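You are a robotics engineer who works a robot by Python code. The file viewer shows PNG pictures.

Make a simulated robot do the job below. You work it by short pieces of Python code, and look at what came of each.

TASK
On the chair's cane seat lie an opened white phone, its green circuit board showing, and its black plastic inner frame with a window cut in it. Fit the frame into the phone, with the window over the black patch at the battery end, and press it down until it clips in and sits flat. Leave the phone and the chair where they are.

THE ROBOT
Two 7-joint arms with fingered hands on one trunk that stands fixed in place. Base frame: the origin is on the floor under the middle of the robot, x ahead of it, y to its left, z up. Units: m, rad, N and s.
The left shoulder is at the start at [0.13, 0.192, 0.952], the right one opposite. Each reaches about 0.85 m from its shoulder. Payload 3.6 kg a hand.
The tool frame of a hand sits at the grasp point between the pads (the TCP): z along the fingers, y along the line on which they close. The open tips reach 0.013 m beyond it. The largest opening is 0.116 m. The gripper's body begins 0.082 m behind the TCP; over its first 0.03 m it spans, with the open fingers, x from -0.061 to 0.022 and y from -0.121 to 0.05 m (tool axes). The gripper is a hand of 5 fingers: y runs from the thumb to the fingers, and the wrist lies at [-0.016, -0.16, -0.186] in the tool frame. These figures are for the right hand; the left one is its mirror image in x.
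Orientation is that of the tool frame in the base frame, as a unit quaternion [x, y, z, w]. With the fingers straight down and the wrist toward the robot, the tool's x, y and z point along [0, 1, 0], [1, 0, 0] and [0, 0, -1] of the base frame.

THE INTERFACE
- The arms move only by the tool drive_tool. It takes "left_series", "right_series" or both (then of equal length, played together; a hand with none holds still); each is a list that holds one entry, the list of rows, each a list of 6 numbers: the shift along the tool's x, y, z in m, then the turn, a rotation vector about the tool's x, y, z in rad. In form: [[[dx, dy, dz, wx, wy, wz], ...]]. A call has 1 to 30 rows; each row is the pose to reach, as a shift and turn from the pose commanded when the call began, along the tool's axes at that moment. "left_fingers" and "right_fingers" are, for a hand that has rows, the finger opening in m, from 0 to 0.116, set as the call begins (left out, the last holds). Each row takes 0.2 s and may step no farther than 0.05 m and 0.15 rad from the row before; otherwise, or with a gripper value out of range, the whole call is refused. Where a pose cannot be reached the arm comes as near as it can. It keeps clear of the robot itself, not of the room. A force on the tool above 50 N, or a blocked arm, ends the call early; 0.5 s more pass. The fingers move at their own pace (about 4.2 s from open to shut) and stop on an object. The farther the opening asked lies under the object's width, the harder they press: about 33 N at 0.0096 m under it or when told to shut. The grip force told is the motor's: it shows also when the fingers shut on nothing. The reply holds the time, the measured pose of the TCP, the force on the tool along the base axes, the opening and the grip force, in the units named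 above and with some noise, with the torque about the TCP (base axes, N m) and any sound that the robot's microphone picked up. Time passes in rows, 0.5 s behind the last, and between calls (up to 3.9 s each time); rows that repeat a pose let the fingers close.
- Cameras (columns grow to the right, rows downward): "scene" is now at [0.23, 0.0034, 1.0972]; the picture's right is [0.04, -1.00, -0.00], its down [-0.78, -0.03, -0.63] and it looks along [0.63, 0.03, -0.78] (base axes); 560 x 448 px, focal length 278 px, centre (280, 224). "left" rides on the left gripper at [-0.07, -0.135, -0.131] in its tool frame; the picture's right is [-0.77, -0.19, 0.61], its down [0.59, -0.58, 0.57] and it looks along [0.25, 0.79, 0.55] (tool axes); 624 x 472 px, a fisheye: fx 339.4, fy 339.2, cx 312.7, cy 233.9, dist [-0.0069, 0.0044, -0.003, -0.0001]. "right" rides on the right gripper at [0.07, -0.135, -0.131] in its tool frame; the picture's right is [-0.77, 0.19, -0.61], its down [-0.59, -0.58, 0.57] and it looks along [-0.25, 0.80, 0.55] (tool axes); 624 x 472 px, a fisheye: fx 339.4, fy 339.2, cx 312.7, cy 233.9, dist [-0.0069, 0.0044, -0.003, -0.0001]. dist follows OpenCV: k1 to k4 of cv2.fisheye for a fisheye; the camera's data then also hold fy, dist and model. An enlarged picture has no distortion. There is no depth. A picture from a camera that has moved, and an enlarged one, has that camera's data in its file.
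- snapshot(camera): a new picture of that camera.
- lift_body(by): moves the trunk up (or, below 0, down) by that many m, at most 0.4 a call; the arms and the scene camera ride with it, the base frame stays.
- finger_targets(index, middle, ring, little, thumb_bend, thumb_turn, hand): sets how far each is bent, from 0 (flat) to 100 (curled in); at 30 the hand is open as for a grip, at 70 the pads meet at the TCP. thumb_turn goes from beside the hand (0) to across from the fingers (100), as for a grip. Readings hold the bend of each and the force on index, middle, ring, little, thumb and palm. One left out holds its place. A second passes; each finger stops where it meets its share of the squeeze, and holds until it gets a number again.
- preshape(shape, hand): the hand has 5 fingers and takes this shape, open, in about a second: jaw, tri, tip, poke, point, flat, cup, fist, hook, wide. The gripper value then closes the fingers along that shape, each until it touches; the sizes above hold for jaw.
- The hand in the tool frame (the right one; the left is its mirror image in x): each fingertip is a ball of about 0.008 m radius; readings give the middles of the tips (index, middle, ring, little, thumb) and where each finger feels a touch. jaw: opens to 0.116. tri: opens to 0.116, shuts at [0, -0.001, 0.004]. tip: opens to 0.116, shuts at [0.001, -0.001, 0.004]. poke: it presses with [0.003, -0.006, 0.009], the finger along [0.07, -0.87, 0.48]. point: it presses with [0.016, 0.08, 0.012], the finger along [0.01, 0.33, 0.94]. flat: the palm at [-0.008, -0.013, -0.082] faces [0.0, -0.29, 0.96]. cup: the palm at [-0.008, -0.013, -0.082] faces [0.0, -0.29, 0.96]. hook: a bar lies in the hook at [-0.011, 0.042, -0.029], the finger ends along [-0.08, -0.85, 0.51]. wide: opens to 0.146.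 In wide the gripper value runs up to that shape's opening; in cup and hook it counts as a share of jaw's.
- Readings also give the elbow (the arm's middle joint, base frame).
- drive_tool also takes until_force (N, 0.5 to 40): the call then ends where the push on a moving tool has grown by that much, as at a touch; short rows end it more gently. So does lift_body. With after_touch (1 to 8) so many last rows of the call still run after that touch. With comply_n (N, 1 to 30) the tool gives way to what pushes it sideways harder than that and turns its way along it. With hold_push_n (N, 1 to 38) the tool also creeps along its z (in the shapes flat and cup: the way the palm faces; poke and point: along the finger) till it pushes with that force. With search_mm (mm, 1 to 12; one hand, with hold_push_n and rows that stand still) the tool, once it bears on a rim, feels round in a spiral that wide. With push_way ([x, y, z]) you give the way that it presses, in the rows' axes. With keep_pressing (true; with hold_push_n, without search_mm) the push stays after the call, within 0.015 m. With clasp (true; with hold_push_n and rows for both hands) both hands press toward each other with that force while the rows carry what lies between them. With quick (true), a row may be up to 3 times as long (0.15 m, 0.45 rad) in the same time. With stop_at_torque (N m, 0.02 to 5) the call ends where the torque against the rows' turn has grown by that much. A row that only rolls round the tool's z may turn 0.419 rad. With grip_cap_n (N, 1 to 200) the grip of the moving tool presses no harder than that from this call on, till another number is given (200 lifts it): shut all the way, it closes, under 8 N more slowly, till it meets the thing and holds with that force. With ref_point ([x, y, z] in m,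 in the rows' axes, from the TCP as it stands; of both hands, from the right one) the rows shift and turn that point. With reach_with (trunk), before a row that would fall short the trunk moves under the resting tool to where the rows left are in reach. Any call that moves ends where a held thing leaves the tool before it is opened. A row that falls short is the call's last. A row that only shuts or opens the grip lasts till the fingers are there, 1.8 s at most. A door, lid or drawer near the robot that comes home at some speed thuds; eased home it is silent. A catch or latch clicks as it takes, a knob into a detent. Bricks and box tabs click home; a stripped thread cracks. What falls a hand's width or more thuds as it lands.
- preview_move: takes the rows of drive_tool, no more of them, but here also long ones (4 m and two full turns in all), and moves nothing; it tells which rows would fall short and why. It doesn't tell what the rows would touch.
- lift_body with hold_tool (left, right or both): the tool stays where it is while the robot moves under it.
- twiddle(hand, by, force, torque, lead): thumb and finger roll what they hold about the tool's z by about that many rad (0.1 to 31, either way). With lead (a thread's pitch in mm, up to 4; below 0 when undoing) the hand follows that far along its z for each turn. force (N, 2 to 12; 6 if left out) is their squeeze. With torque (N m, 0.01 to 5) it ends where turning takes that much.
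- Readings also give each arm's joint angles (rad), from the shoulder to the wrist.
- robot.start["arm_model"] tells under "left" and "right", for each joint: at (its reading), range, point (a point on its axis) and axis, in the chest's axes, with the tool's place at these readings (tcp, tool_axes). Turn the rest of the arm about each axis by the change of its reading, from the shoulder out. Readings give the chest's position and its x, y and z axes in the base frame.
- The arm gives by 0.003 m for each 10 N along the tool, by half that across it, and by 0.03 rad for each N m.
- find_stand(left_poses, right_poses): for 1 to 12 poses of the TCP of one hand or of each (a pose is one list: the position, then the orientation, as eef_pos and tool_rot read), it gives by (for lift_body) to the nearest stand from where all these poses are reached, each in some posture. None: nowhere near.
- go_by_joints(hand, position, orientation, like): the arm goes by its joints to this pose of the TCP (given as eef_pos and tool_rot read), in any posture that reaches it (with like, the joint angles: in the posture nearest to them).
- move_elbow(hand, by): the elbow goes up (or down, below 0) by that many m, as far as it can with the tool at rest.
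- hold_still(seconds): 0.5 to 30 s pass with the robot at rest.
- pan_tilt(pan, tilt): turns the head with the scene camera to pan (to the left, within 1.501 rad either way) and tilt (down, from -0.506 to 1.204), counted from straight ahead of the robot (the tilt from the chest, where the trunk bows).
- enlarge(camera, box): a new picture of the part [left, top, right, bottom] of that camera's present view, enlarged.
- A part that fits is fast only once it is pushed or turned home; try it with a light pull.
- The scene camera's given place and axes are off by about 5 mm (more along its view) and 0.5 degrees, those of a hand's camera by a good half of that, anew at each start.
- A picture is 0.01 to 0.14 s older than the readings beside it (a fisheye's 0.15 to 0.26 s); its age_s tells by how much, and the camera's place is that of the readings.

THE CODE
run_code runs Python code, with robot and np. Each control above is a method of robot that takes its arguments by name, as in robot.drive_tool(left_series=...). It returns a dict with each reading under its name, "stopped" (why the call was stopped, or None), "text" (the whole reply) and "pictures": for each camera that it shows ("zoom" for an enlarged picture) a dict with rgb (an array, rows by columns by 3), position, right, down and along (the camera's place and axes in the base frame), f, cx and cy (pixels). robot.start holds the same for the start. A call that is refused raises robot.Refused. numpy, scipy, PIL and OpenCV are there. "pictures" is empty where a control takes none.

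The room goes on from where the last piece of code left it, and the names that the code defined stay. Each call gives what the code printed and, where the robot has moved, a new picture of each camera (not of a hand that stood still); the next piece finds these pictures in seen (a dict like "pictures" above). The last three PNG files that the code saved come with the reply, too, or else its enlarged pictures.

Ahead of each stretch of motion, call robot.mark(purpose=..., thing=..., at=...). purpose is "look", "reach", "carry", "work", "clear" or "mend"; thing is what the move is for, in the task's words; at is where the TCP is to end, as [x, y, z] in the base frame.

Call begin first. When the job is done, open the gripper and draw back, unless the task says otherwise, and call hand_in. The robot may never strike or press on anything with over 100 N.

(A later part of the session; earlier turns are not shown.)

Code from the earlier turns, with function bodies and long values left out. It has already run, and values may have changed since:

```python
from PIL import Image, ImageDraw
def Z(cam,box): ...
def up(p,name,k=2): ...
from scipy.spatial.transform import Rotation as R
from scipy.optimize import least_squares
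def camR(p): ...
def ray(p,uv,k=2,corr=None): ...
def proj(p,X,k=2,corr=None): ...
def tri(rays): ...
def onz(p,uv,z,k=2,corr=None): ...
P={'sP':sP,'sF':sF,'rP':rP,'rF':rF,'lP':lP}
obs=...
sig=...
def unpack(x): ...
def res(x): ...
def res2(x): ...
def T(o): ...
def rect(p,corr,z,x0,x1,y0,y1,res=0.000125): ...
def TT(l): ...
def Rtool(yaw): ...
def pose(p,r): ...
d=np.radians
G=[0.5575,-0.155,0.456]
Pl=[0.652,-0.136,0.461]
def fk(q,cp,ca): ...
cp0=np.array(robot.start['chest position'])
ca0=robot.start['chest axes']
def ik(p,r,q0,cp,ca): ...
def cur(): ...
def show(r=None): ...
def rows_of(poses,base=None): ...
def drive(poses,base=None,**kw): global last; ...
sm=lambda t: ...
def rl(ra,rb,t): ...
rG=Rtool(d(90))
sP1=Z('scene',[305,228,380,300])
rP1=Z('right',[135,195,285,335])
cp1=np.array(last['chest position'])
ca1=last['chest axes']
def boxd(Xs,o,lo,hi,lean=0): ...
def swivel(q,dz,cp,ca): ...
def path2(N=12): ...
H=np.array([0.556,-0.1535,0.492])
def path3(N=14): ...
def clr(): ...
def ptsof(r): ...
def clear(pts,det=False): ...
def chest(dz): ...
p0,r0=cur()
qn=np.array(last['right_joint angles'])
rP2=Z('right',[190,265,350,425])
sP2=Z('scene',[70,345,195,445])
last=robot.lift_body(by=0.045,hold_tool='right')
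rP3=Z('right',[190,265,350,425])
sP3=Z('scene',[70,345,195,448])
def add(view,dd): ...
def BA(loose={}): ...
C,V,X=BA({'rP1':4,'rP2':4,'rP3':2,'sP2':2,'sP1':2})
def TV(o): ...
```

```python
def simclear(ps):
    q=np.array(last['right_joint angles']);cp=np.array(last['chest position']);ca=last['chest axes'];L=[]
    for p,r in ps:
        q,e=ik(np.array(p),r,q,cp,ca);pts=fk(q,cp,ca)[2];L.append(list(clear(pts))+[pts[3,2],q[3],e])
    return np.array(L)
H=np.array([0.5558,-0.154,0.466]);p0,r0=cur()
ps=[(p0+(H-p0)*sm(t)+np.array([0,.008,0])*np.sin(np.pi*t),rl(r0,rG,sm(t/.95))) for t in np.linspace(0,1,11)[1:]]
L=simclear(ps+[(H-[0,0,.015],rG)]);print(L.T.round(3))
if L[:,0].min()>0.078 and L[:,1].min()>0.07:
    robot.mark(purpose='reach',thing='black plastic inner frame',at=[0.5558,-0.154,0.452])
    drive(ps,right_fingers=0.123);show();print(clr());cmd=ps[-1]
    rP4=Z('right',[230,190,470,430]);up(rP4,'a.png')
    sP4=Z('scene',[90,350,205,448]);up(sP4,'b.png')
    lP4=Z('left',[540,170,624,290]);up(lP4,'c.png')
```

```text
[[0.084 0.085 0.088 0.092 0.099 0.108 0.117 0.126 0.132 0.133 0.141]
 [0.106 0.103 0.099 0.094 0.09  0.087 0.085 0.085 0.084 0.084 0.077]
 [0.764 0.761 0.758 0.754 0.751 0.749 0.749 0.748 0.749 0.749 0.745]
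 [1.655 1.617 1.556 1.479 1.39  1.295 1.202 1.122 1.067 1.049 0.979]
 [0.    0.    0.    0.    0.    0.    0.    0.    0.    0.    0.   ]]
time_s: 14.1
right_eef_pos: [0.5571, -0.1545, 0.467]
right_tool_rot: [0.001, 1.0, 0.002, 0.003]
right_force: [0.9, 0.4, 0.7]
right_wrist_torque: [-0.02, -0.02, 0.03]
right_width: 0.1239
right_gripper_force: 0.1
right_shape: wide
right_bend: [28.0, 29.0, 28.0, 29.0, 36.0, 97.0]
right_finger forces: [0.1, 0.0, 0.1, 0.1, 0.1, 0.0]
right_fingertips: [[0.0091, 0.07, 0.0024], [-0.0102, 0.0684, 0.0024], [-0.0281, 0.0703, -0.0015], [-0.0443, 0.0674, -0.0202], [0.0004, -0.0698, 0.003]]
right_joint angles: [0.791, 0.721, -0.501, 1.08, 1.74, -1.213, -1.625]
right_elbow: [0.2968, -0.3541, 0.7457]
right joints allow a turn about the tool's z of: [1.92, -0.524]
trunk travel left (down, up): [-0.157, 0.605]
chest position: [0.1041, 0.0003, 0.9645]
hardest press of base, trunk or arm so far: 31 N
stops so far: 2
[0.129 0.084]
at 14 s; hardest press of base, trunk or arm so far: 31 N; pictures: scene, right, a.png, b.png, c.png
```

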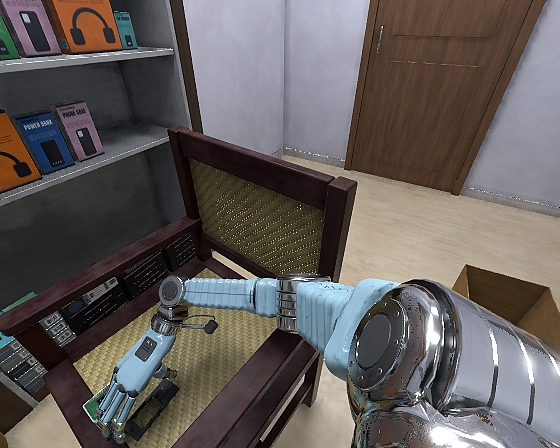

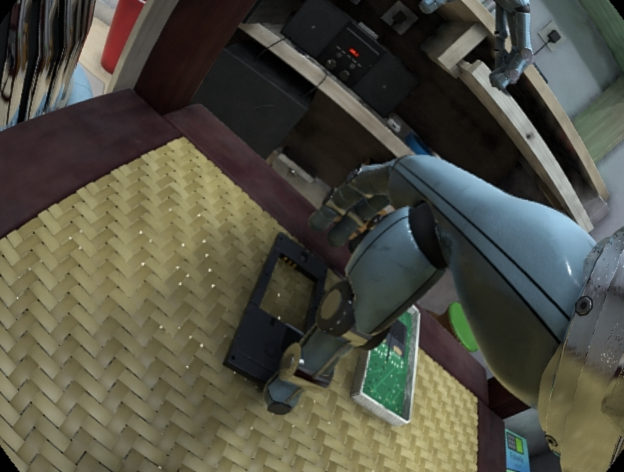

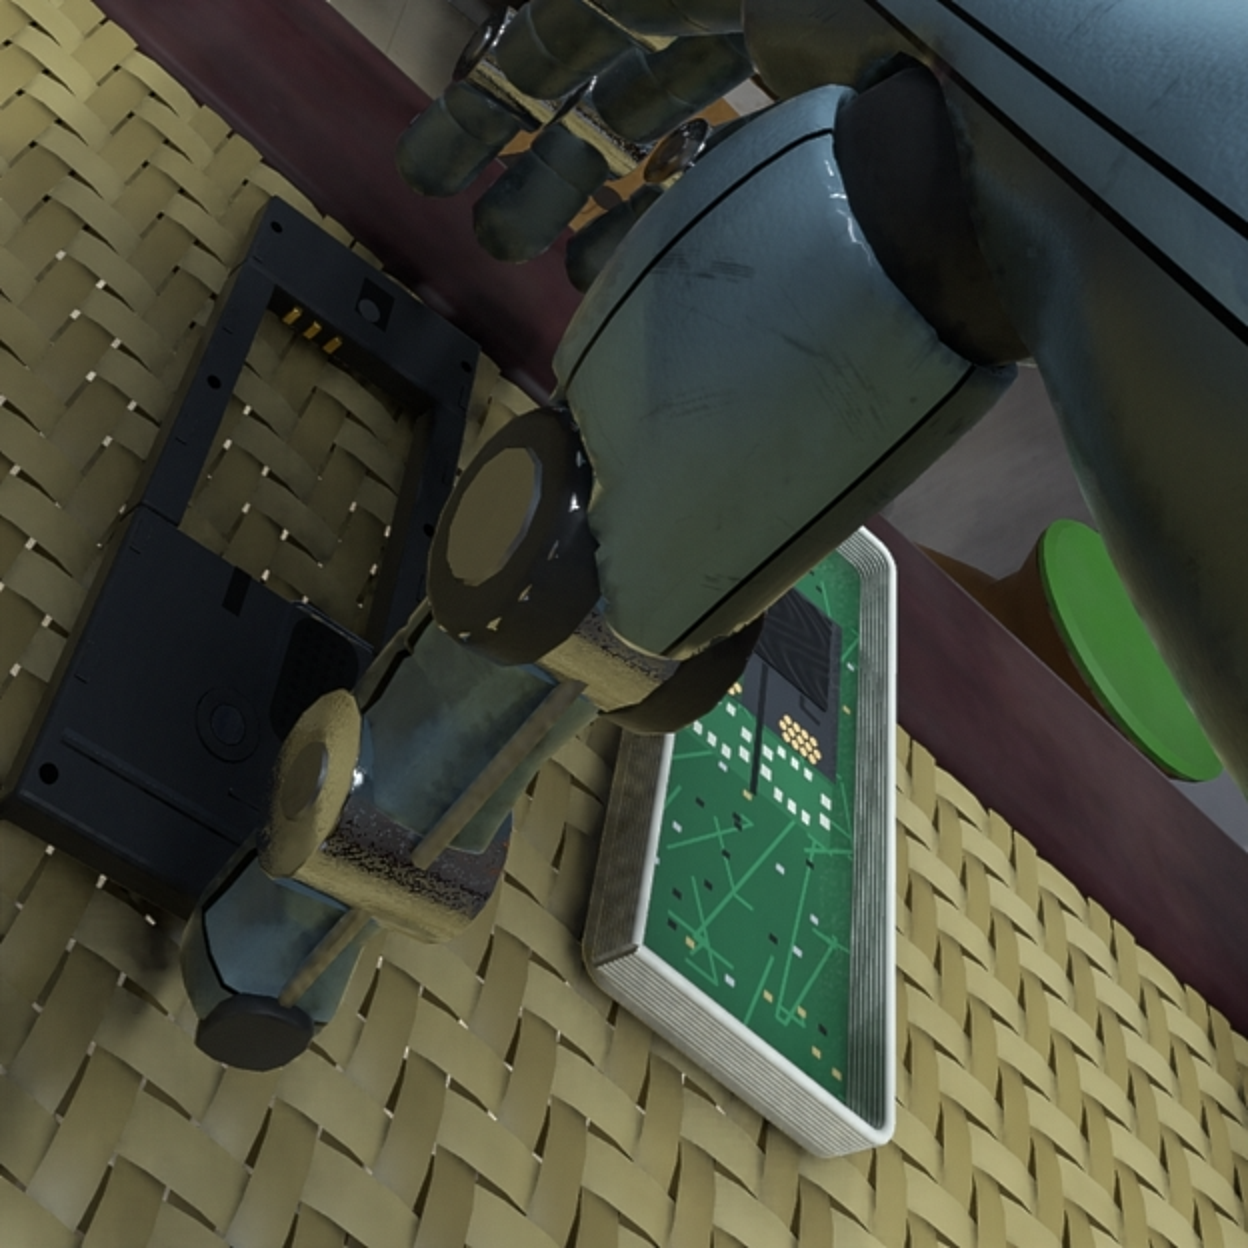

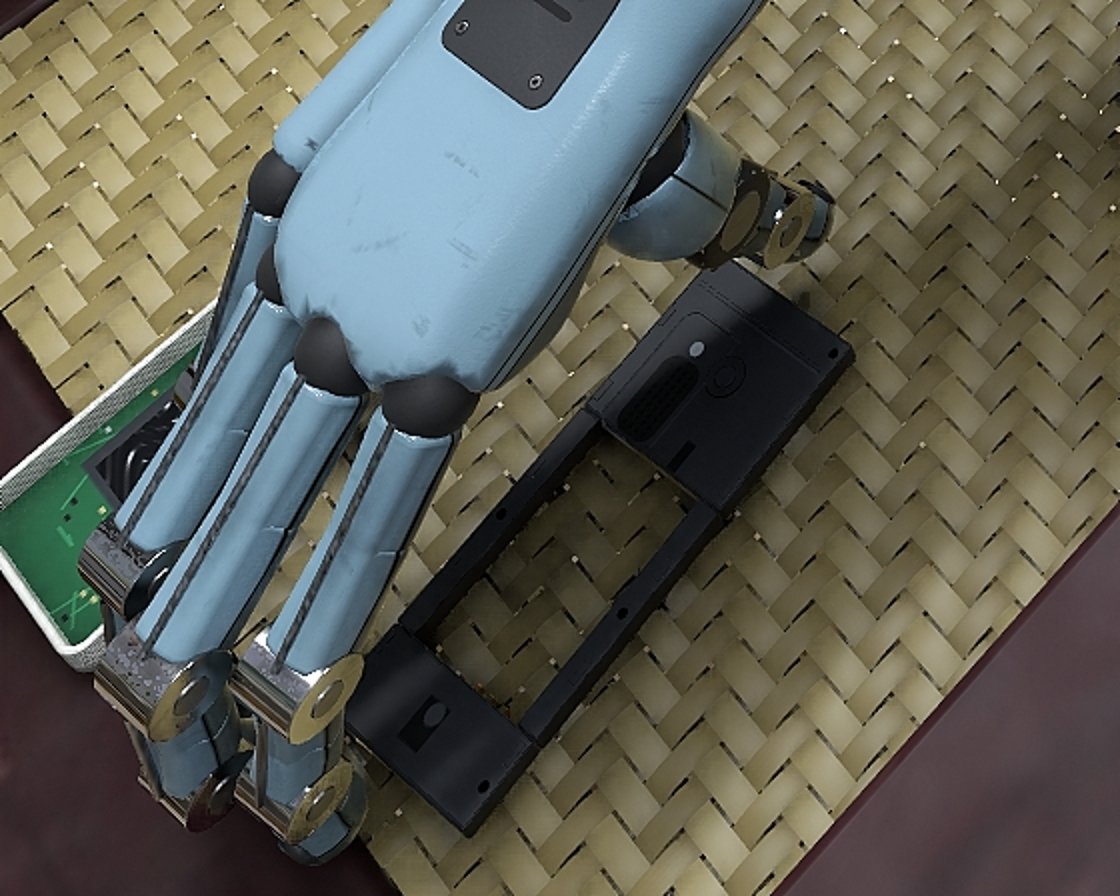

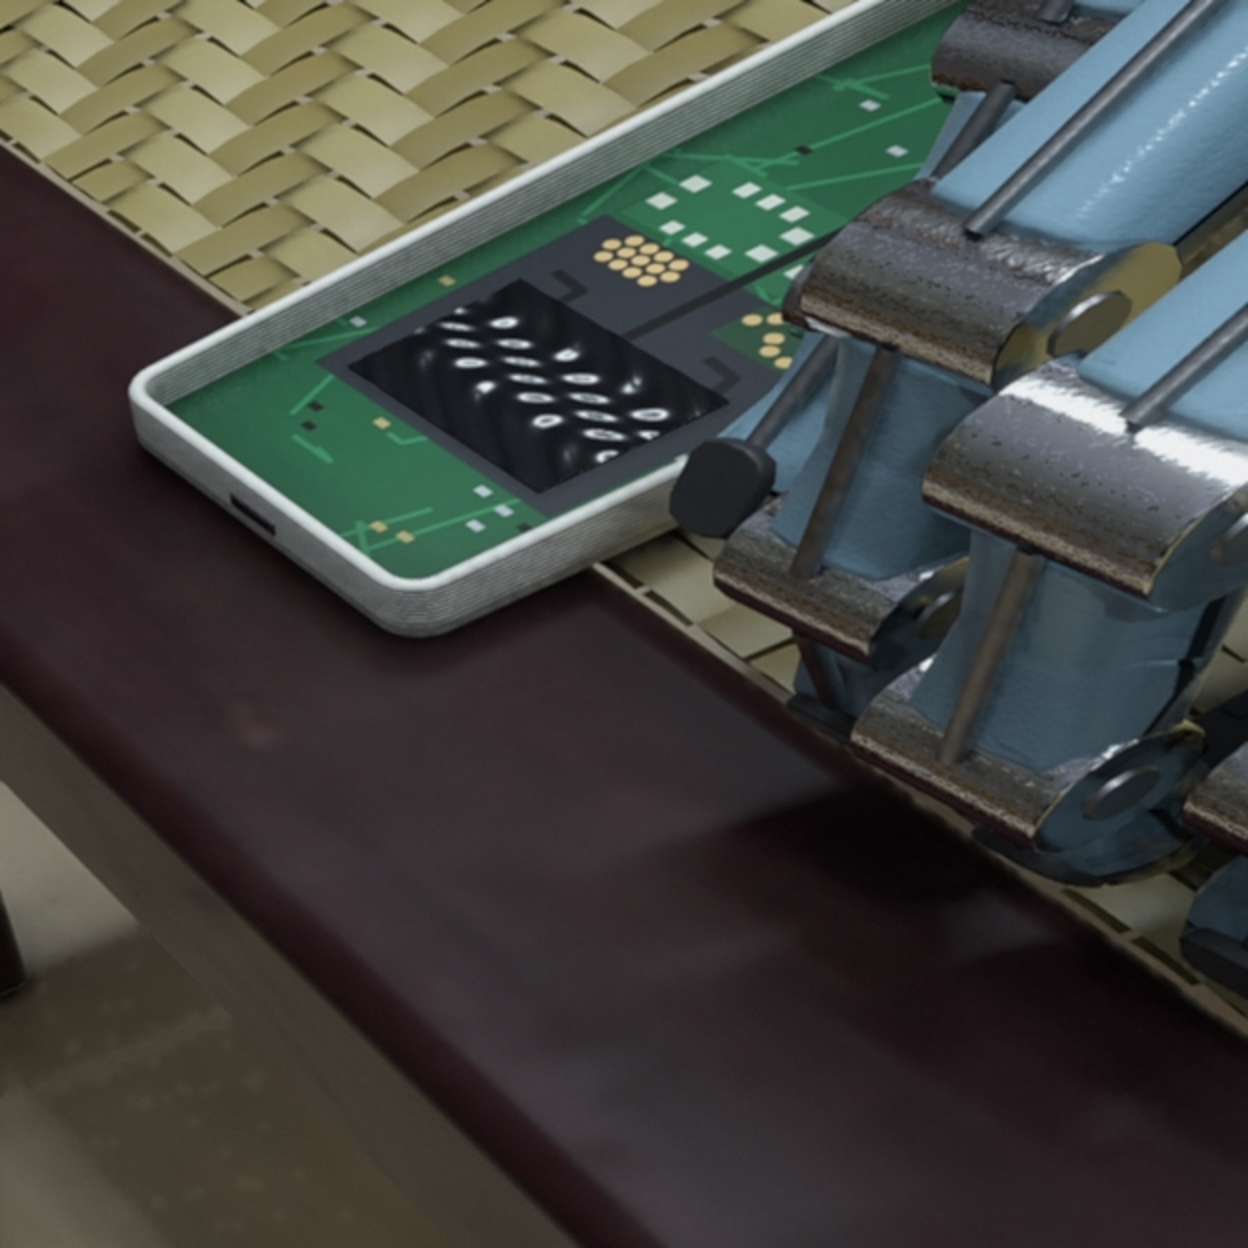

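```python
st4=last
P.update(rP4=rP4,sP4=sP4,lP4=lP4)
add('rP4',dict(h1=(467,368),h2=(429,529),h4=(276,227),h5=(213,382),h6=(49,773),b0=(747,795),b1=(836,1073),b2=(816,1053),b3=(690,944),b7=(846,709),b8=(850,666),b9=(677,827),b10=(780,869)))
add('sP4',dict(h2=(501,513),h4=(483,786),h5=(622,612),h6=(833,353),fl=(697,349)))
add('lP4',dict(b4=(381,423),b5=(378,526),b6=(405,537),b7=(447,280),b8=(358,321),b10=(896,151)))
C,V,X=BA({'rP1':4,'rP2':4,'rP3':3,'sP2':2,'sP1':2,'rP4':2})
print(C)
for v in V: print(v,V[v])
for n in X: print(n,X[n])
def bright(a,g=0.55): return (255*(a/255.)**g).astype(np.uint8)
def tips(r): return np.array(r['right_eef_pos'])+R.from_quat(r['right_tool_rot']).apply(r['right_fingertips'])
print(tips(last))
im=Image.fromarray(bright(rP4['rgb'])).resize((1248,1248),Image.BICUBIC);dr=ImageDraw.Draw(im)
for col,c in (('red',C['r']+V['rP4']),('yellow',np.zeros(6))):
  for t in tips(last):
    o=np.array(rP4['position']);dd=(t-o)/np.linalg.norm(t-o);e1=np.cross(dd,[0,0,1]);e1/=np.linalg.norm(e1);e2=np.cross(dd,e1)
    dr.line([tuple(proj(rP4,t+.008*(np.cos(a)*e1+np.sin(a)*e2),2,c)) for a in np.linspace(0,6.3,40)],fill=col)
im.save('a.png')
for i in range(3):
    sn=robot.snapshot(camera='right');print(sn['text'],{a:b for a,b in sn['pictures']['right'].items() if a in('position','along','age_s')})
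p,r=cur();print(p+r.apply([.07,-.135,-.131]))
```

```text
cost 103.92166376309928 221 sd [0.0007 0.0006 0.0017] [0.0009 0.001  0.001  0.0016 0.0018 0.0013]
{'s': array([ 0.0023, -0.0029, -0.0129, -0.0141,  0.0038, -0.0013]), 'r': array([-0.0013,  0.0019, -0.0052, -0.0025,  0.0035, -0.0016]), 'l': array([-0.0039,  0.0027,  0.0035, -0.0025,  0.006 , -0.0043])}
lP [ 0.0005  0.     -0.0003 -0.0009  0.0023 -0.0018]
lP4 [-0.0006  0.0001  0.0003  0.0008 -0.002   0.0015]
rF [ 0.0002  0.     -0.0002  0.0004 -0.0003 -0.0009]
rP [ 0.0001  0.     -0.0001  0.0006 -0.0001 -0.0009]
rP1 [ 0.0008  0.0019 -0.0006 -0.0017 -0.0002  0.0015]
rP2 [ 0.0004 -0.0022  0.0034  0.0012  0.0012  0.0027]
rP3 [-0.0016 -0.0007 -0.     -0.0034 -0.      0.0049]
rP4 [-0.0006  0.0003  0.0001 -0.0026  0.002   0.0037]
sF [ 0.0002 -0.      0.0001  0.0002  0.0004 -0.0016]
sP [ 0.0001 -0.0001 -0.0002  0.0002  0.0008 -0.0007]
sP1 [ 0.0003  0.0001  0.0006 -0.0001  0.     -0.0016]
sP2 [-0.0002  0.0001 -0.     -0.0009 -0.0001  0.0022]
sP3 [-0.0002  0.     -0.     -0.0003 -0.0004  0.0011]
sP4 [-0.0001 -0.     -0.0001 -0.0003 -0.0006  0.001 ]
b0 [ 0.6479 -0.1499  0.4439]
b1 [ 0.6666 -0.1861  0.4439]
b2 [ 0.6623 -0.1849  0.4439]
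b3 [ 0.6359 -0.1804  0.4438]
b4 [ 0.661  -0.0958  0.4439]
b5 [ 0.648  -0.0828  0.444 ]
b6 [ 0.6447 -0.0834  0.444 ]
b7 [ 0.6744 -0.1183  0.444 ]
b8 [ 0.6765 -0.1074  0.444 ]
b9 [ 0.6323 -0.1637  0.4439]
b10 [ 0.6555 -0.1592  0.4438]
h1 [ 0.5766 -0.104   0.4448]
h2 [ 0.5762 -0.1426  0.445 ]
h3 [ 0.5767 -0.2084  0.445 ]
h4 [ 0.5338 -0.104   0.4449]
h5 [ 0.5341 -0.1427  0.445 ]
h6 [ 0.5339 -0.2084  0.4451]
fl [ 0.5646 -0.192   0.4454]
[[ 0.5482 -0.0845  0.4648]
 [ 0.5675 -0.0861  0.4649]
 [ 0.5853 -0.0843  0.469 ]
 [ 0.6014 -0.0873  0.4877]
 [ 0.5566 -0.2243  0.4637]]
taken {'position': array([ 0.4861, -0.2887,  0.5975]), 'along': array([ 0.2521,  0.7949, -0.5519]), 'age_s': 0.218}
taken {'position': array([ 0.4861, -0.2887,  0.5975]), 'along': array([ 0.2521,  0.7949, -0.5519]), 'age_s': 0.218}
taken {'position': array([ 0.4861, -0.2887,  0.5975]), 'along': array([ 0.2521,  0.7949, -0.5519]), 'age_s': 0.218}
[ 0.486  -0.2899  0.597 ]
at 14 s; hardest press of base, trunk or arm so far: 31 N; pictures: a.png
```

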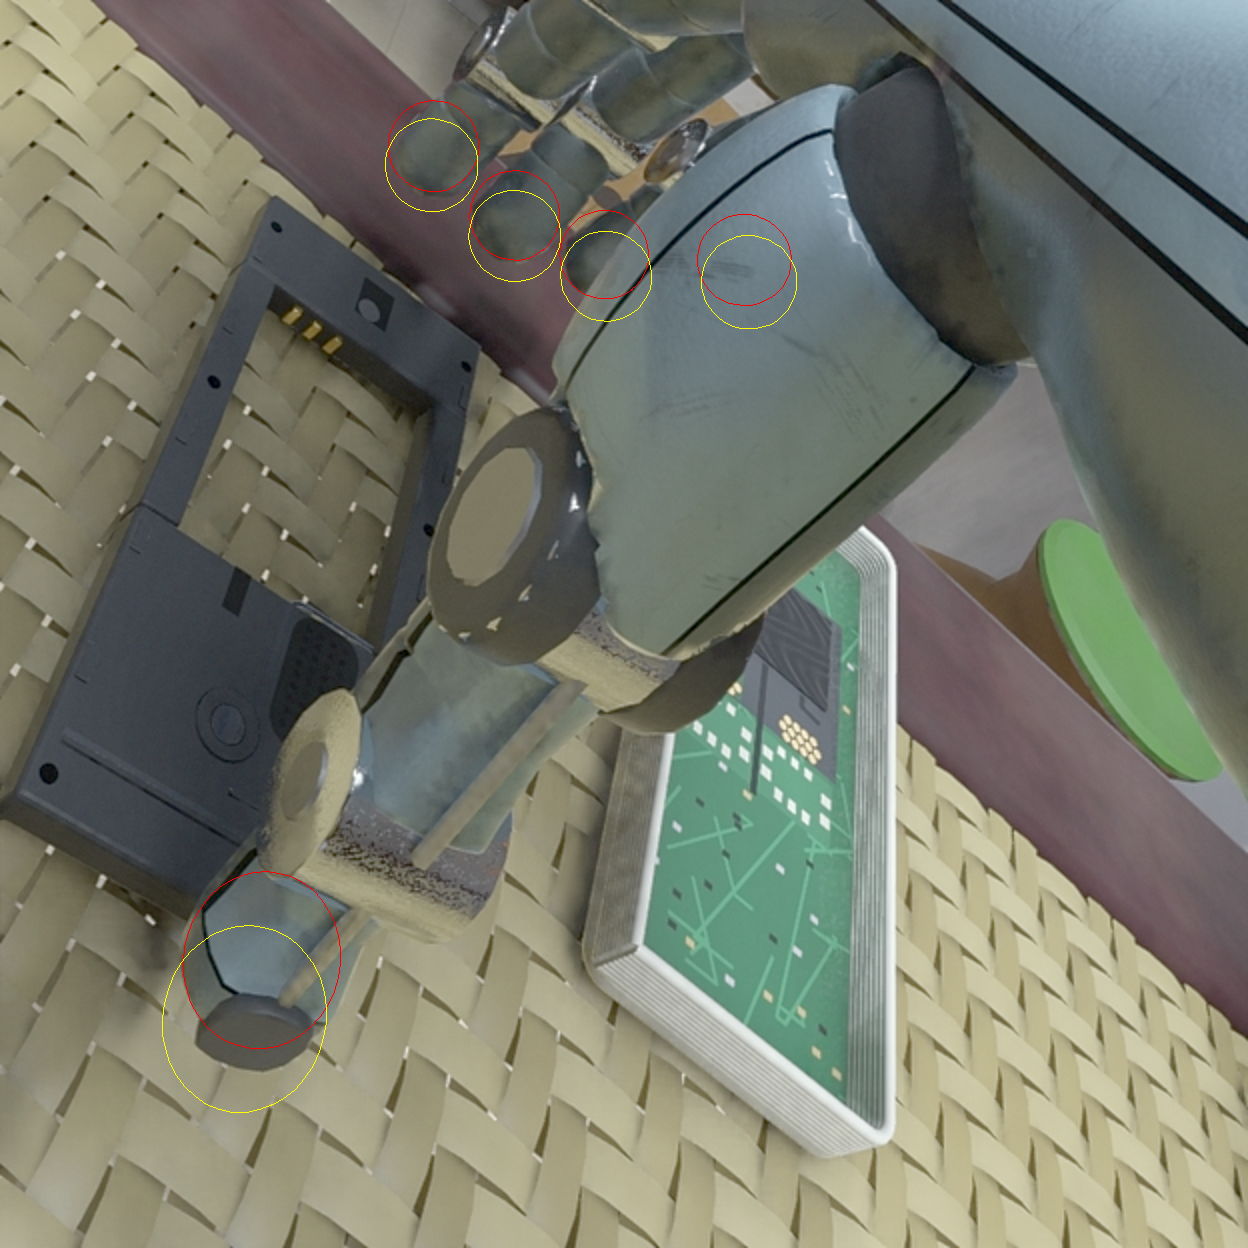

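```python
b=cmd
zs_=[.004,.008,.011,.0125,.0135,.0145,.0155,.0165,.0175,.0185,.0195,.0205]
ps=[(b[0]+np.array([-.001,.0006,0])*min(1,(i+1)/2)-[0,0,z],b[1]) for i,z in enumerate(zs_)]
robot.mark(purpose='reach',thing='black plastic inner frame',at=[0.5552,-0.1535,0.451])
drive(ps,base=b,until_force=2.5);show();print(clr());print(tips(last))
rP5=Z('right',[230,190,470,430]);Image.fromarray(bright(rP5['rgb'])).resize((1248,1248),Image.BICUBIC).save('a.png')
```

```text
time_s: 16.6
right_eef_pos: [0.5544, -0.1535, 0.4514]
right_tool_rot: [0.001, 1.0, 0.003, 0.003]
right_force: [0.4, 0.2, 0.9]
right_wrist_torque: [0.08, -0.01, 0.03]
right_width: 0.1243
right_gripper_force: 0.0
right_shape: wide
right_bend: [28.0, 28.0, 28.0, 29.0, 36.0, 97.0]
right_finger forces: [0.0, 0.9, 0.1, 0.1, 0.1, 0.0]
right_fingertips: [[0.0091, 0.07, 0.0024], [-0.0104, 0.0698, 0.0021], [-0.0281, 0.0703, -0.0015], [-0.0444, 0.0669, -0.021], [-0.0002, -0.0706, 0.0014]]
right_touch: [-, [-0.0091, 0.0718, 0.0112], -, -, -]
right_joint angles: [0.791, 0.691, -0.503, 1.023, 1.737, -1.208, -1.674]
right_elbow: [0.2968, -0.3504, 0.7425]
right joints allow a turn about the tool's z of: [1.745, -0.349]
trunk travel left (down, up): [-0.157, 0.606]
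chest position: [0.1041, 0.0003, 0.9645]
hardest press of base, trunk or arm so far: 31 N
stops so far: 2
stopped in row 10 (right hand): the force on the tool changed by as much as was asked; the commanded pose now lies on the row's line, as far along as the tool got
[0.136 0.075]
[[ 0.5455 -0.0835  0.4494]
 [ 0.565  -0.0837  0.4498]
 [ 0.5826 -0.0833  0.4535]
 [ 0.5988 -0.0868  0.4731]
 [ 0.5545 -0.2241  0.4496]]
at 17 s; hardest press of base, trunk or arm so far: 31 N; pictures: scene, right, a.png
```

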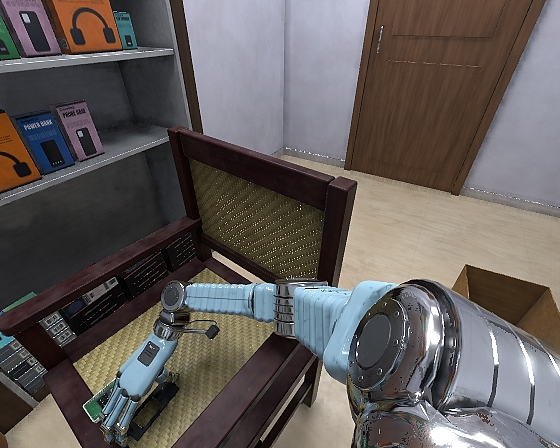

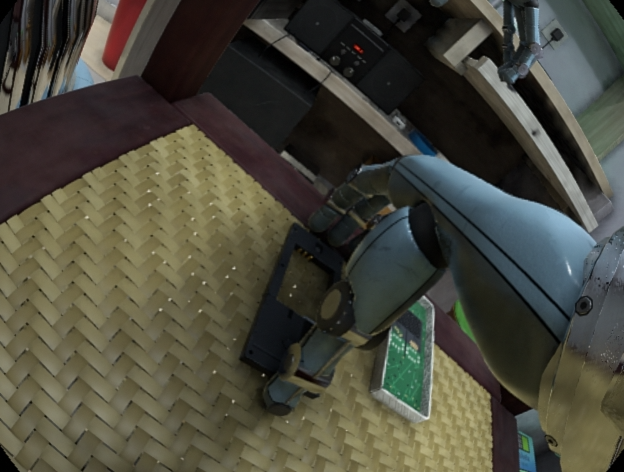

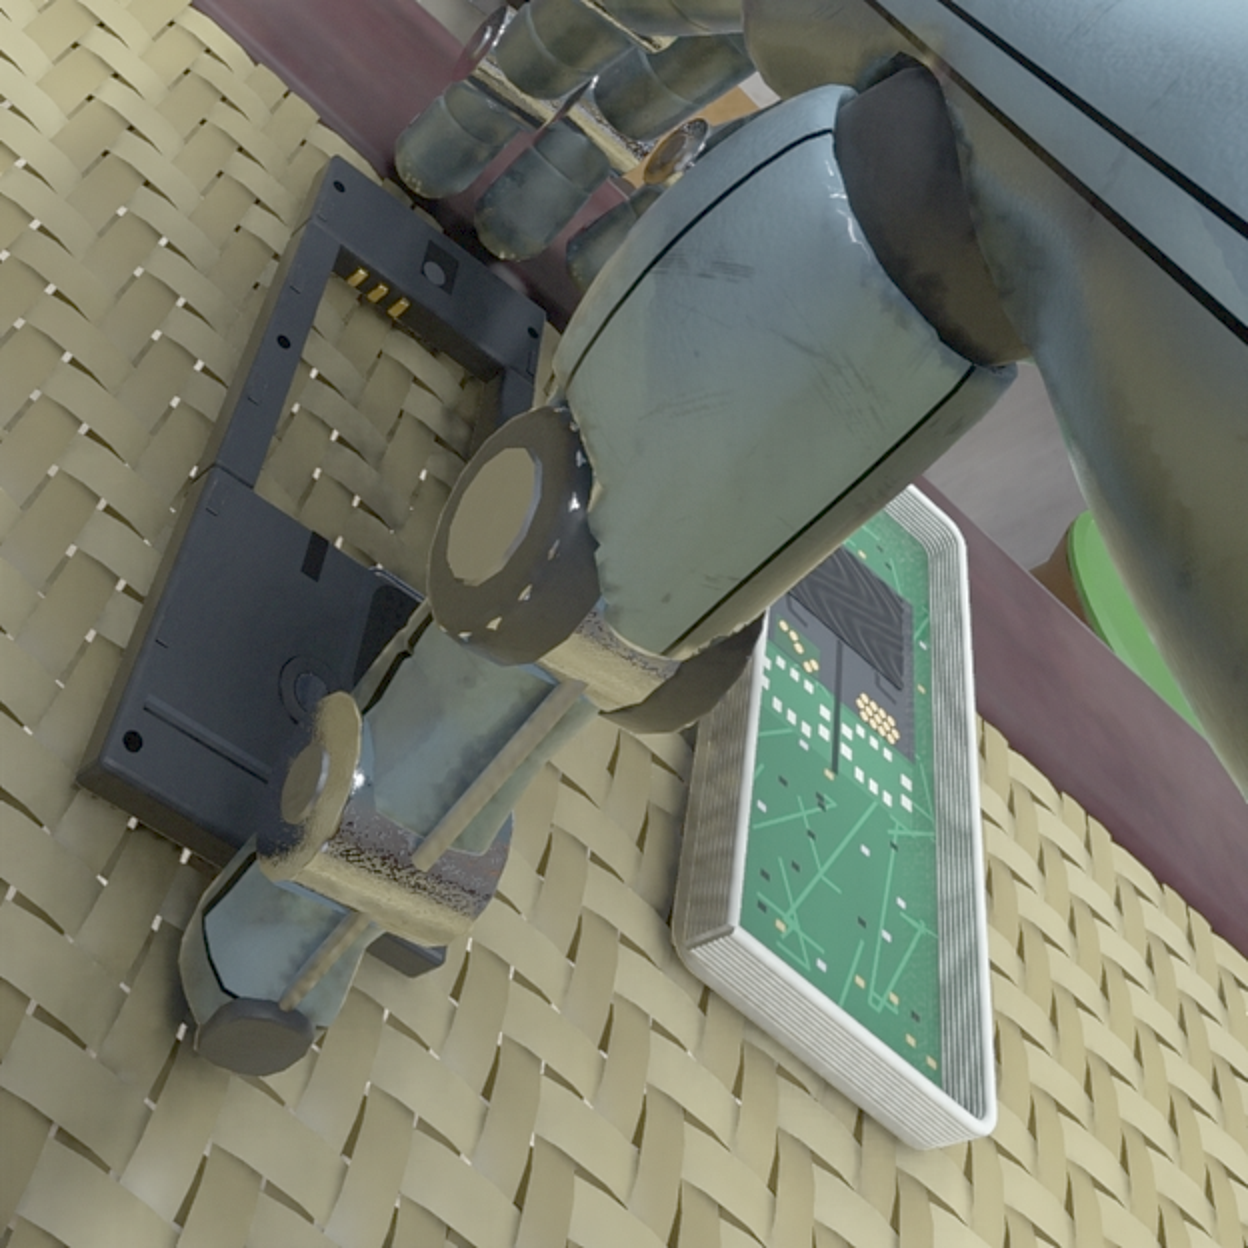

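```python
robot.mark(purpose='reach',thing='black plastic inner frame',at=[0.5544,-0.1535,0.4534])
rows=[[0,0,-z,0,0,0] for z in (.001,.0018,.002,.002,.002,.002,.002)]
last=robot.drive_tool(right_series=[rows],right_fingers=0.102,grip_cap_n=7);show();print(tips(last))
def shot(cam,box,name,g=0.55):
    p=Z(cam,box);Image.fromarray(bright(p['rgb'],g)).resize((p['rgb'].shape[1]*2,p['rgb'].shape[0]*2),Image.BICUBIC).save(name);return p
rP6=shot('right',[230,190,470,430],'a.png')
```

```text
time_s: 18.4
right_eef_pos: [0.5567, -0.1531, 0.4528]
right_tool_rot: [0.001, 1.0, 0.003, 0.003]
right_force: [0.1, 0.2, 0.9]
right_mean force: [-0.2, 0.11, 1.1]
right_wrist_torque: [0.07, -0.01, 0.03]
right_width: 0.1126
right_gripper_force: 5.1
right_shape: wide
right_bend: [31.0, 31.0, 35.0, 35.0, 8.0, 98.0]
right_finger forces: [2.0, 1.9, 0.1, 0.0, 3.2, 0.0]
right_fingertips: [[0.009, 0.065, 0.0053], [-0.0103, 0.0654, 0.004], [-0.0271, 0.0587, -0.0008], [-0.0434, 0.0608, -0.0156], [0.0, -0.0641, 0.0043]]
right_touch: [[0.009, 0.0595, 0.0066], [-0.0101, 0.0595, 0.008], -, -, [-0.0005, -0.0573, 0.0047]]
right_joint angles: [0.791, 0.695, -0.501, 1.026, 1.737, -1.21, -1.67]
right_elbow: [0.2977, -0.3482, 0.7433]
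right joints allow a turn about the tool's z of: [1.745, -0.349]
trunk travel left (down, up): [-0.157, 0.606]
chest position: [0.1041, 0.0003, 0.9645]
hardest press of base, trunk or arm so far: 31 N
stops so far: 2
[[ 0.5479 -0.0881  0.4478]
 [ 0.5672 -0.0877  0.4493]
 [ 0.5839 -0.0945  0.4541]
 [ 0.6001 -0.0925  0.469 ]
 [ 0.5566 -0.2172  0.4481]]
at 18 s; hardest press of base, trunk or arm so far: 31 N; pictures: scene, right, a.png
```

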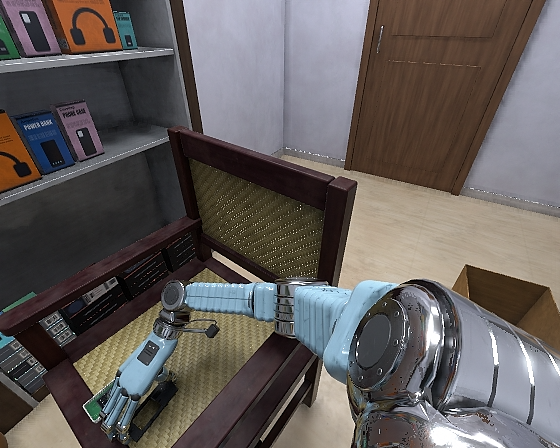

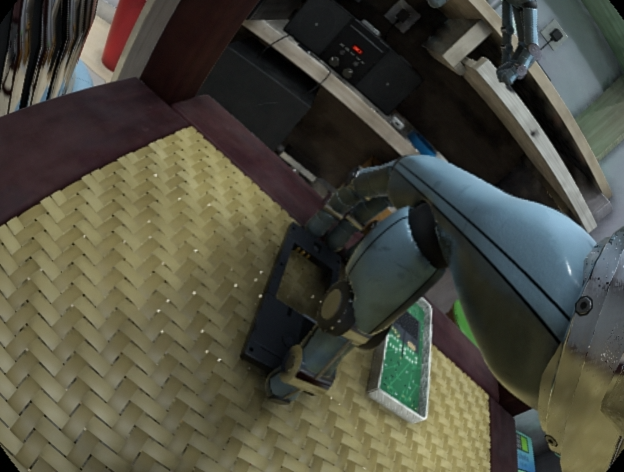

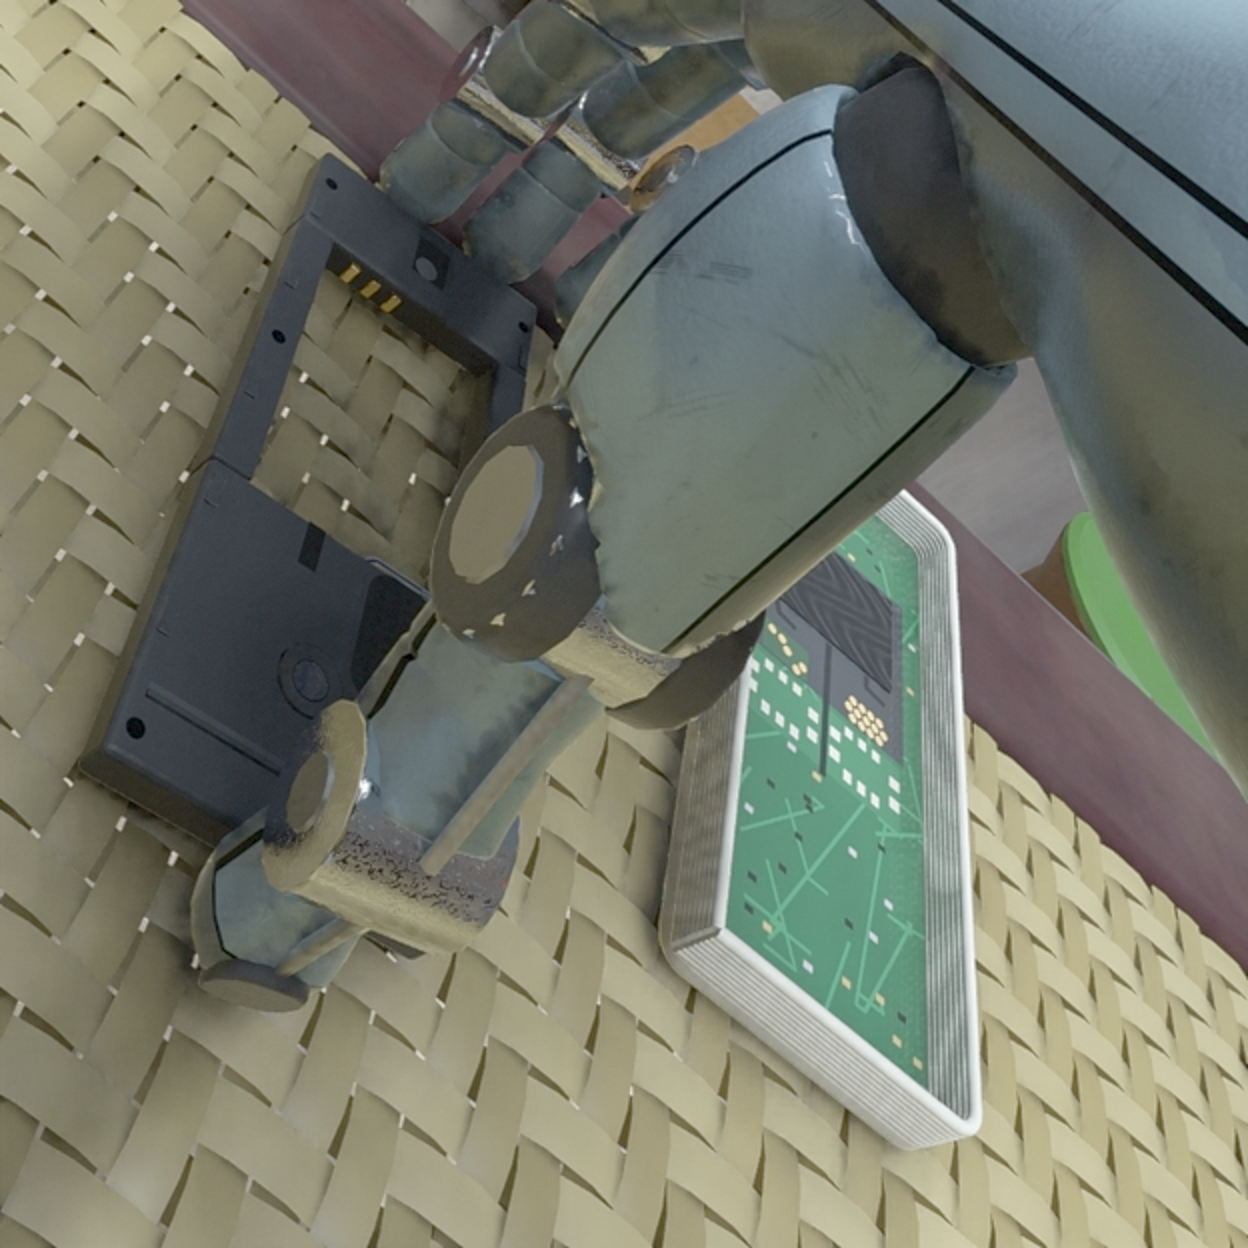

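```python
from scipy.ndimage import map_coordinates
st6=last
def axes2(yaw): return np.array([np.cos(yaw),np.sin(yaw),0]),np.array([-np.sin(yaw),np.cos(yaw),0])
def rimpts(m):
    cx,cy,yaw,Wd,Ln,z=m;ex,ey=axes2(yaw);c=np.array([cx,cy,z]);out=[]
    for sgn in (-1,1):
        for t in np.linspace(-.42,.42,15): out.append((c+sgn*ex*Wd/2+ey*t*Ln,sgn*ex,ey))
        for t in np.linspace(-.33,.33,9): out.append((c+sgn*ey*Ln/2+ex*t*Wd,sgn*ey,ex))
    return out
def rimobs(p,corr,m):
    g=p['rgb'].min(2).astype(float);o=[]
    for i,(x,n,t) in enumerate(rimpts(m)):
        s_=np.linspace(-.003,.003,121);uv=proj(p,x+s_[:,None]*n,1,corr)
        if uv.min()<2 or uv[:,0].max()>g.shape[1]-2 or uv[:,1].max()>g.shape[0]-2: continue
        v=map_coordinates(g,[uv[:,1]-.5,uv[:,0]-.5],order=1);k=v.argmax()
        if v[k]<170: continue
        w=np.maximum(0,v-(v[k]-35));kk=(w*np.arange(121)).sum()/w.sum()
        if w[0]>0 or w[-1]>0 or (w>0).sum()>50: continue
        o.append((i,uv[0]+(uv[-1]-uv[0])*kk/120))
    return o
m=np.array([.6514,-.1357,d(-7.1),.0505,.118,.4507])
vs=['sP','rP','lP','rP1','sP1']
for it in range(3):
    O={v:rimobs(P[v],C[v[0]]+V[v],m) for v in vs}
    def f(m):
        rp=rimpts(m);r=[]
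        for v in vs:
            for i,uv in O[v]:
                o,dd=ray(P[v],uv,1,C[v[0]]+V[v]);n=np.cross(dd,rp[i][2]);n/=np.linalg.norm(n);r.append((rp[i][0]-o)@n*1000)
        return np.array(r)
    s=least_squares(f,m,loss='soft_l1',f_scale=.1,x_scale=.001);m=s.x;print(m,np.degrees(m[2]),s.fun.std(),{v:len(O[v]) for v in vs})
PH=m.copy()
# frame outline relative to its holes
hc=np.mean([X[n] for n in ('h1','h3','h4','h6')],0);print(hc)
ims=[bright(rect(P[c],C[c[0]]+V[c],hc[2]-.0003,hc[0]-.03,hc[0]+.03,hc[1]-.065,hc[1]+.07,0.0001)) for c in ('rF','rP1','rP3')]
Image.fromarray(np.vstack(ims)).save('a.png')
```

```text
[ 0.6509 -0.1351 -0.1265  0.0503  0.1187  0.4516] -7.247504741897566 0.1151835713102188 {'sP': 47, 'rP': 48, 'lP': 38, 'rP1': 47, 'sP1': 48}
[ 0.6509 -0.1351 -0.1265  0.0503  0.1187  0.4516] -7.246759997704361 0.1145090088914355 {'sP': 47, 'rP': 47, 'lP': 37, 'rP1': 48, 'sP1': 47}
[ 0.6509 -0.1351 -0.1265  0.0503  0.1187  0.4516] -7.246631690765804 0.11451372929902902 {'sP': 47, 'rP': 47, 'lP': 37, 'rP1': 48, 'sP1': 47}
[ 0.5552 -0.1562  0.4449]
at 18 s; hardest press of base, trunk or arm so far: 31 N; pictures: a.png
```

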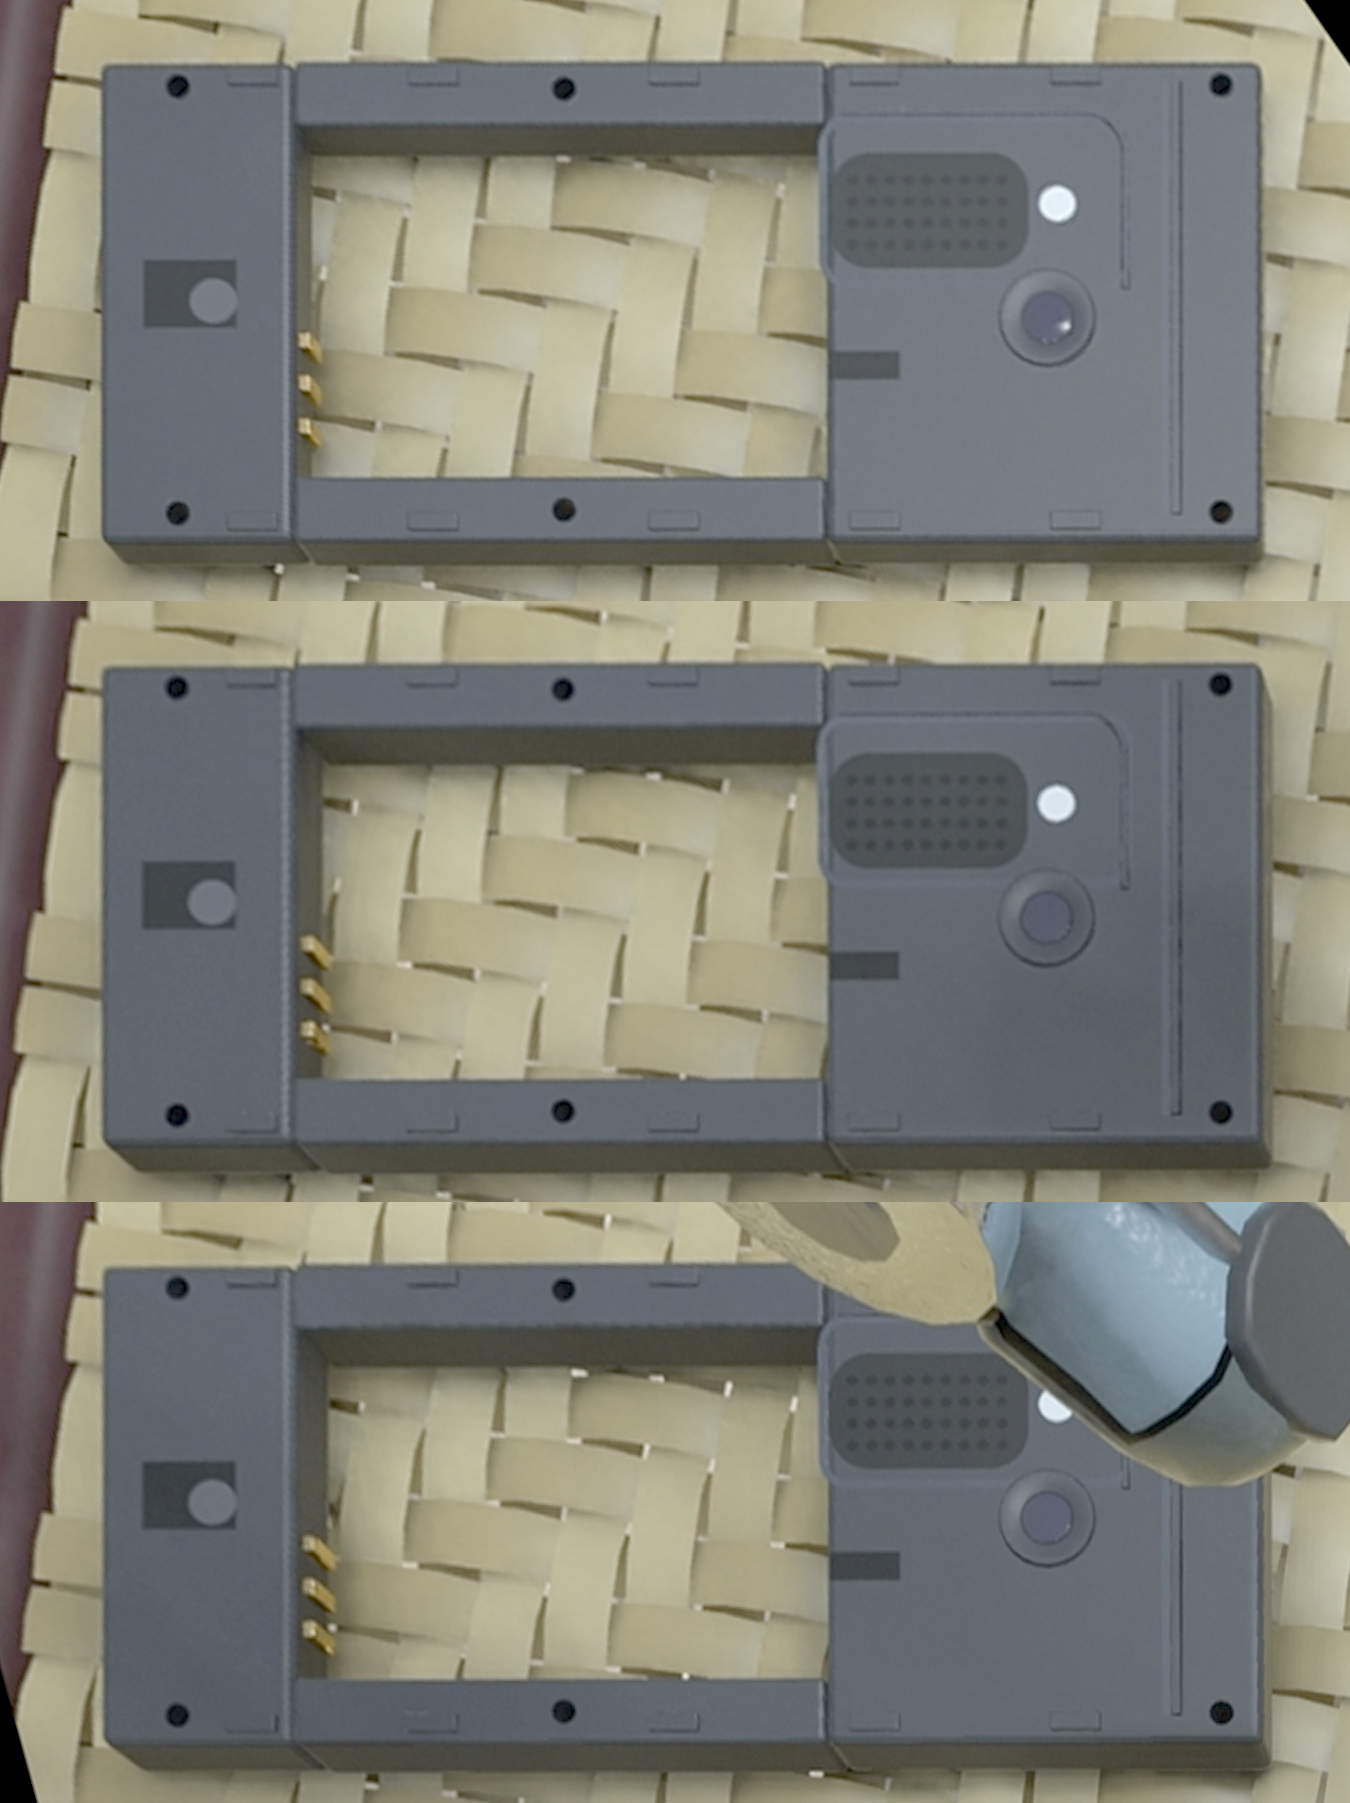

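```python
FM={k:np.array(v)/1000 for k,v in dict(h1=(21.35,50.3,0),h4=(-21.35,50.3,0),h2=(21.1,11.7,0),h5=(-21.1,11.7,0),h3=(21.35,-54.05,0),h6=(-21.35,-54.05,0),fl=(9.45,-37.65,.4),dot=(-.1,46.8,0)).items()}
def campose(p,c,dd):
    ns=list(dd)
    f=lambda v:np.r_[v/np.array([.001]*3+[.004]*3),(proj(p,np.array([X[n] for n in ns]),2,C[c]+v)-np.array([dd[n] for n in ns])-.5).ravel()/.7]
    s=least_squares(f,np.zeros(6),x_scale=.001);print('cam',c,s.x,'rms',s.fun[6:].std()*.7);return C[c]+s.x
def framepose(vl,x0):
    def f(x):
        Rr=R.from_rotvec(x[3:]);return np.concatenate([(proj(p,x[:3]+Rr.apply([FM[n] for n in dd]),2,c)-np.array(list(dd.values()))-.5).ravel() for p,c,dd in vl])
    s=least_squares(f,x0,x_scale=.001);print('frame',s.x[:3],'deg',np.degrees(s.x[3:]),'rms',s.fun.std(),'sd',np.sqrt(np.diag(np.linalg.inv(s.jac.T@s.jac)))*.6);return s.x
c6=campose(rP6,'r',dict(b0=(817,776),b1=(917,1063),b2=(897,1041),b3=(767,927),b4=(851,557),b7=(910,692),b8=(911,648),b9=(749,807),b10=(852,852)))
F6=framepose([(rP6,c6,dict(h4=(331,184),h5=(278,336),h6=(135,728),h1=(524,327),dot=(425,268)))],np.array([.555,-.154,.445,0,0,0]))
def target(F,ztop,base=None,off=(0,0)):
    p,r=base or cur();dR=R.from_rotvec([0,0,PH[2]])*R.from_rotvec(F[3:]).inv()
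    return np.array([PH[0]+off[0],PH[1]+off[1],ztop])+dR.apply(p-F[:3]),dR*r
F6l=F6.copy();F6l[3:5]=0
pT,rT=target(F6l,.4625+.03);print(pT,rT.as_quat())
p0,r0=cur();ps=[]
for t in np.linspace(0,1,15)[1:]:
    a=sm((t-.28)/.72);ps.append((p0+(pT-p0)*np.array([a,a,sm(t/.75)]),rl(r0,rT,a)))
print(np.array([p for p,r in ps]).T.round(3));print(simclear(ps).T.round(3));print(robot.preview_move(right_series=[rows_of(ps)])['text'])
```

```text
cam r [-0.0011  0.0003  0.0004 -0.0027  0.0013  0.0015] rms 0.3191183797148417
frame [ 0.5557 -0.1521  0.4453] deg [-0.7293 -0.3485  0.5961] rms 0.4870401268300284 sd [0.0002 0.0005 0.0005 0.0039 0.0038 0.0012]
[ 0.6517 -0.1363  0.5   ] [0.0694 0.9976 0.0028 0.0032]
[[ 0.557  0.557  0.557  0.557  0.56   0.567  0.578  0.591  0.605  0.619  0.631  0.642  0.649  0.652]
 [-0.153 -0.153 -0.153 -0.153 -0.153 -0.151 -0.149 -0.147 -0.145 -0.142 -0.14  -0.138 -0.137 -0.136]
 [ 0.454  0.457  0.462  0.468  0.475  0.481  0.488  0.493  0.497  0.5    0.5    0.5    0.5    0.5  ]]
[[0.14  0.138 0.135 0.132 0.131 0.133 0.137 0.145 0.154 0.165 0.177 0.188 0.197 0.2  ]
 [0.078 0.079 0.081 0.084 0.088 0.093 0.099 0.105 0.111 0.117 0.122 0.127 0.132 0.133]
 [0.745 0.746 0.747 0.749 0.751 0.754 0.757 0.76  0.764 0.769 0.773 0.777 0.781 0.783]
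 [0.992 1.007 1.03  1.057 1.072 1.067 1.045 1.006 0.953 0.887 0.809 0.736 0.68  0.658]
 [0.    0.    0.    0.    0.    0.    0.    0.    0.    0.    0.    0.    0.    0.   ]]
every row is in reach
right fingertips at the last pose, as now bent (base frame): [[0.651, -0.071, 0.495], [0.67, -0.073, 0.496], [0.686, -0.081, 0.501], [0.703, -0.082, 0.516], [0.642, -0.199, 0.496]]
at 18 s; hardest press of base, trunk or arm so far: 31 N; pictures: scene
```

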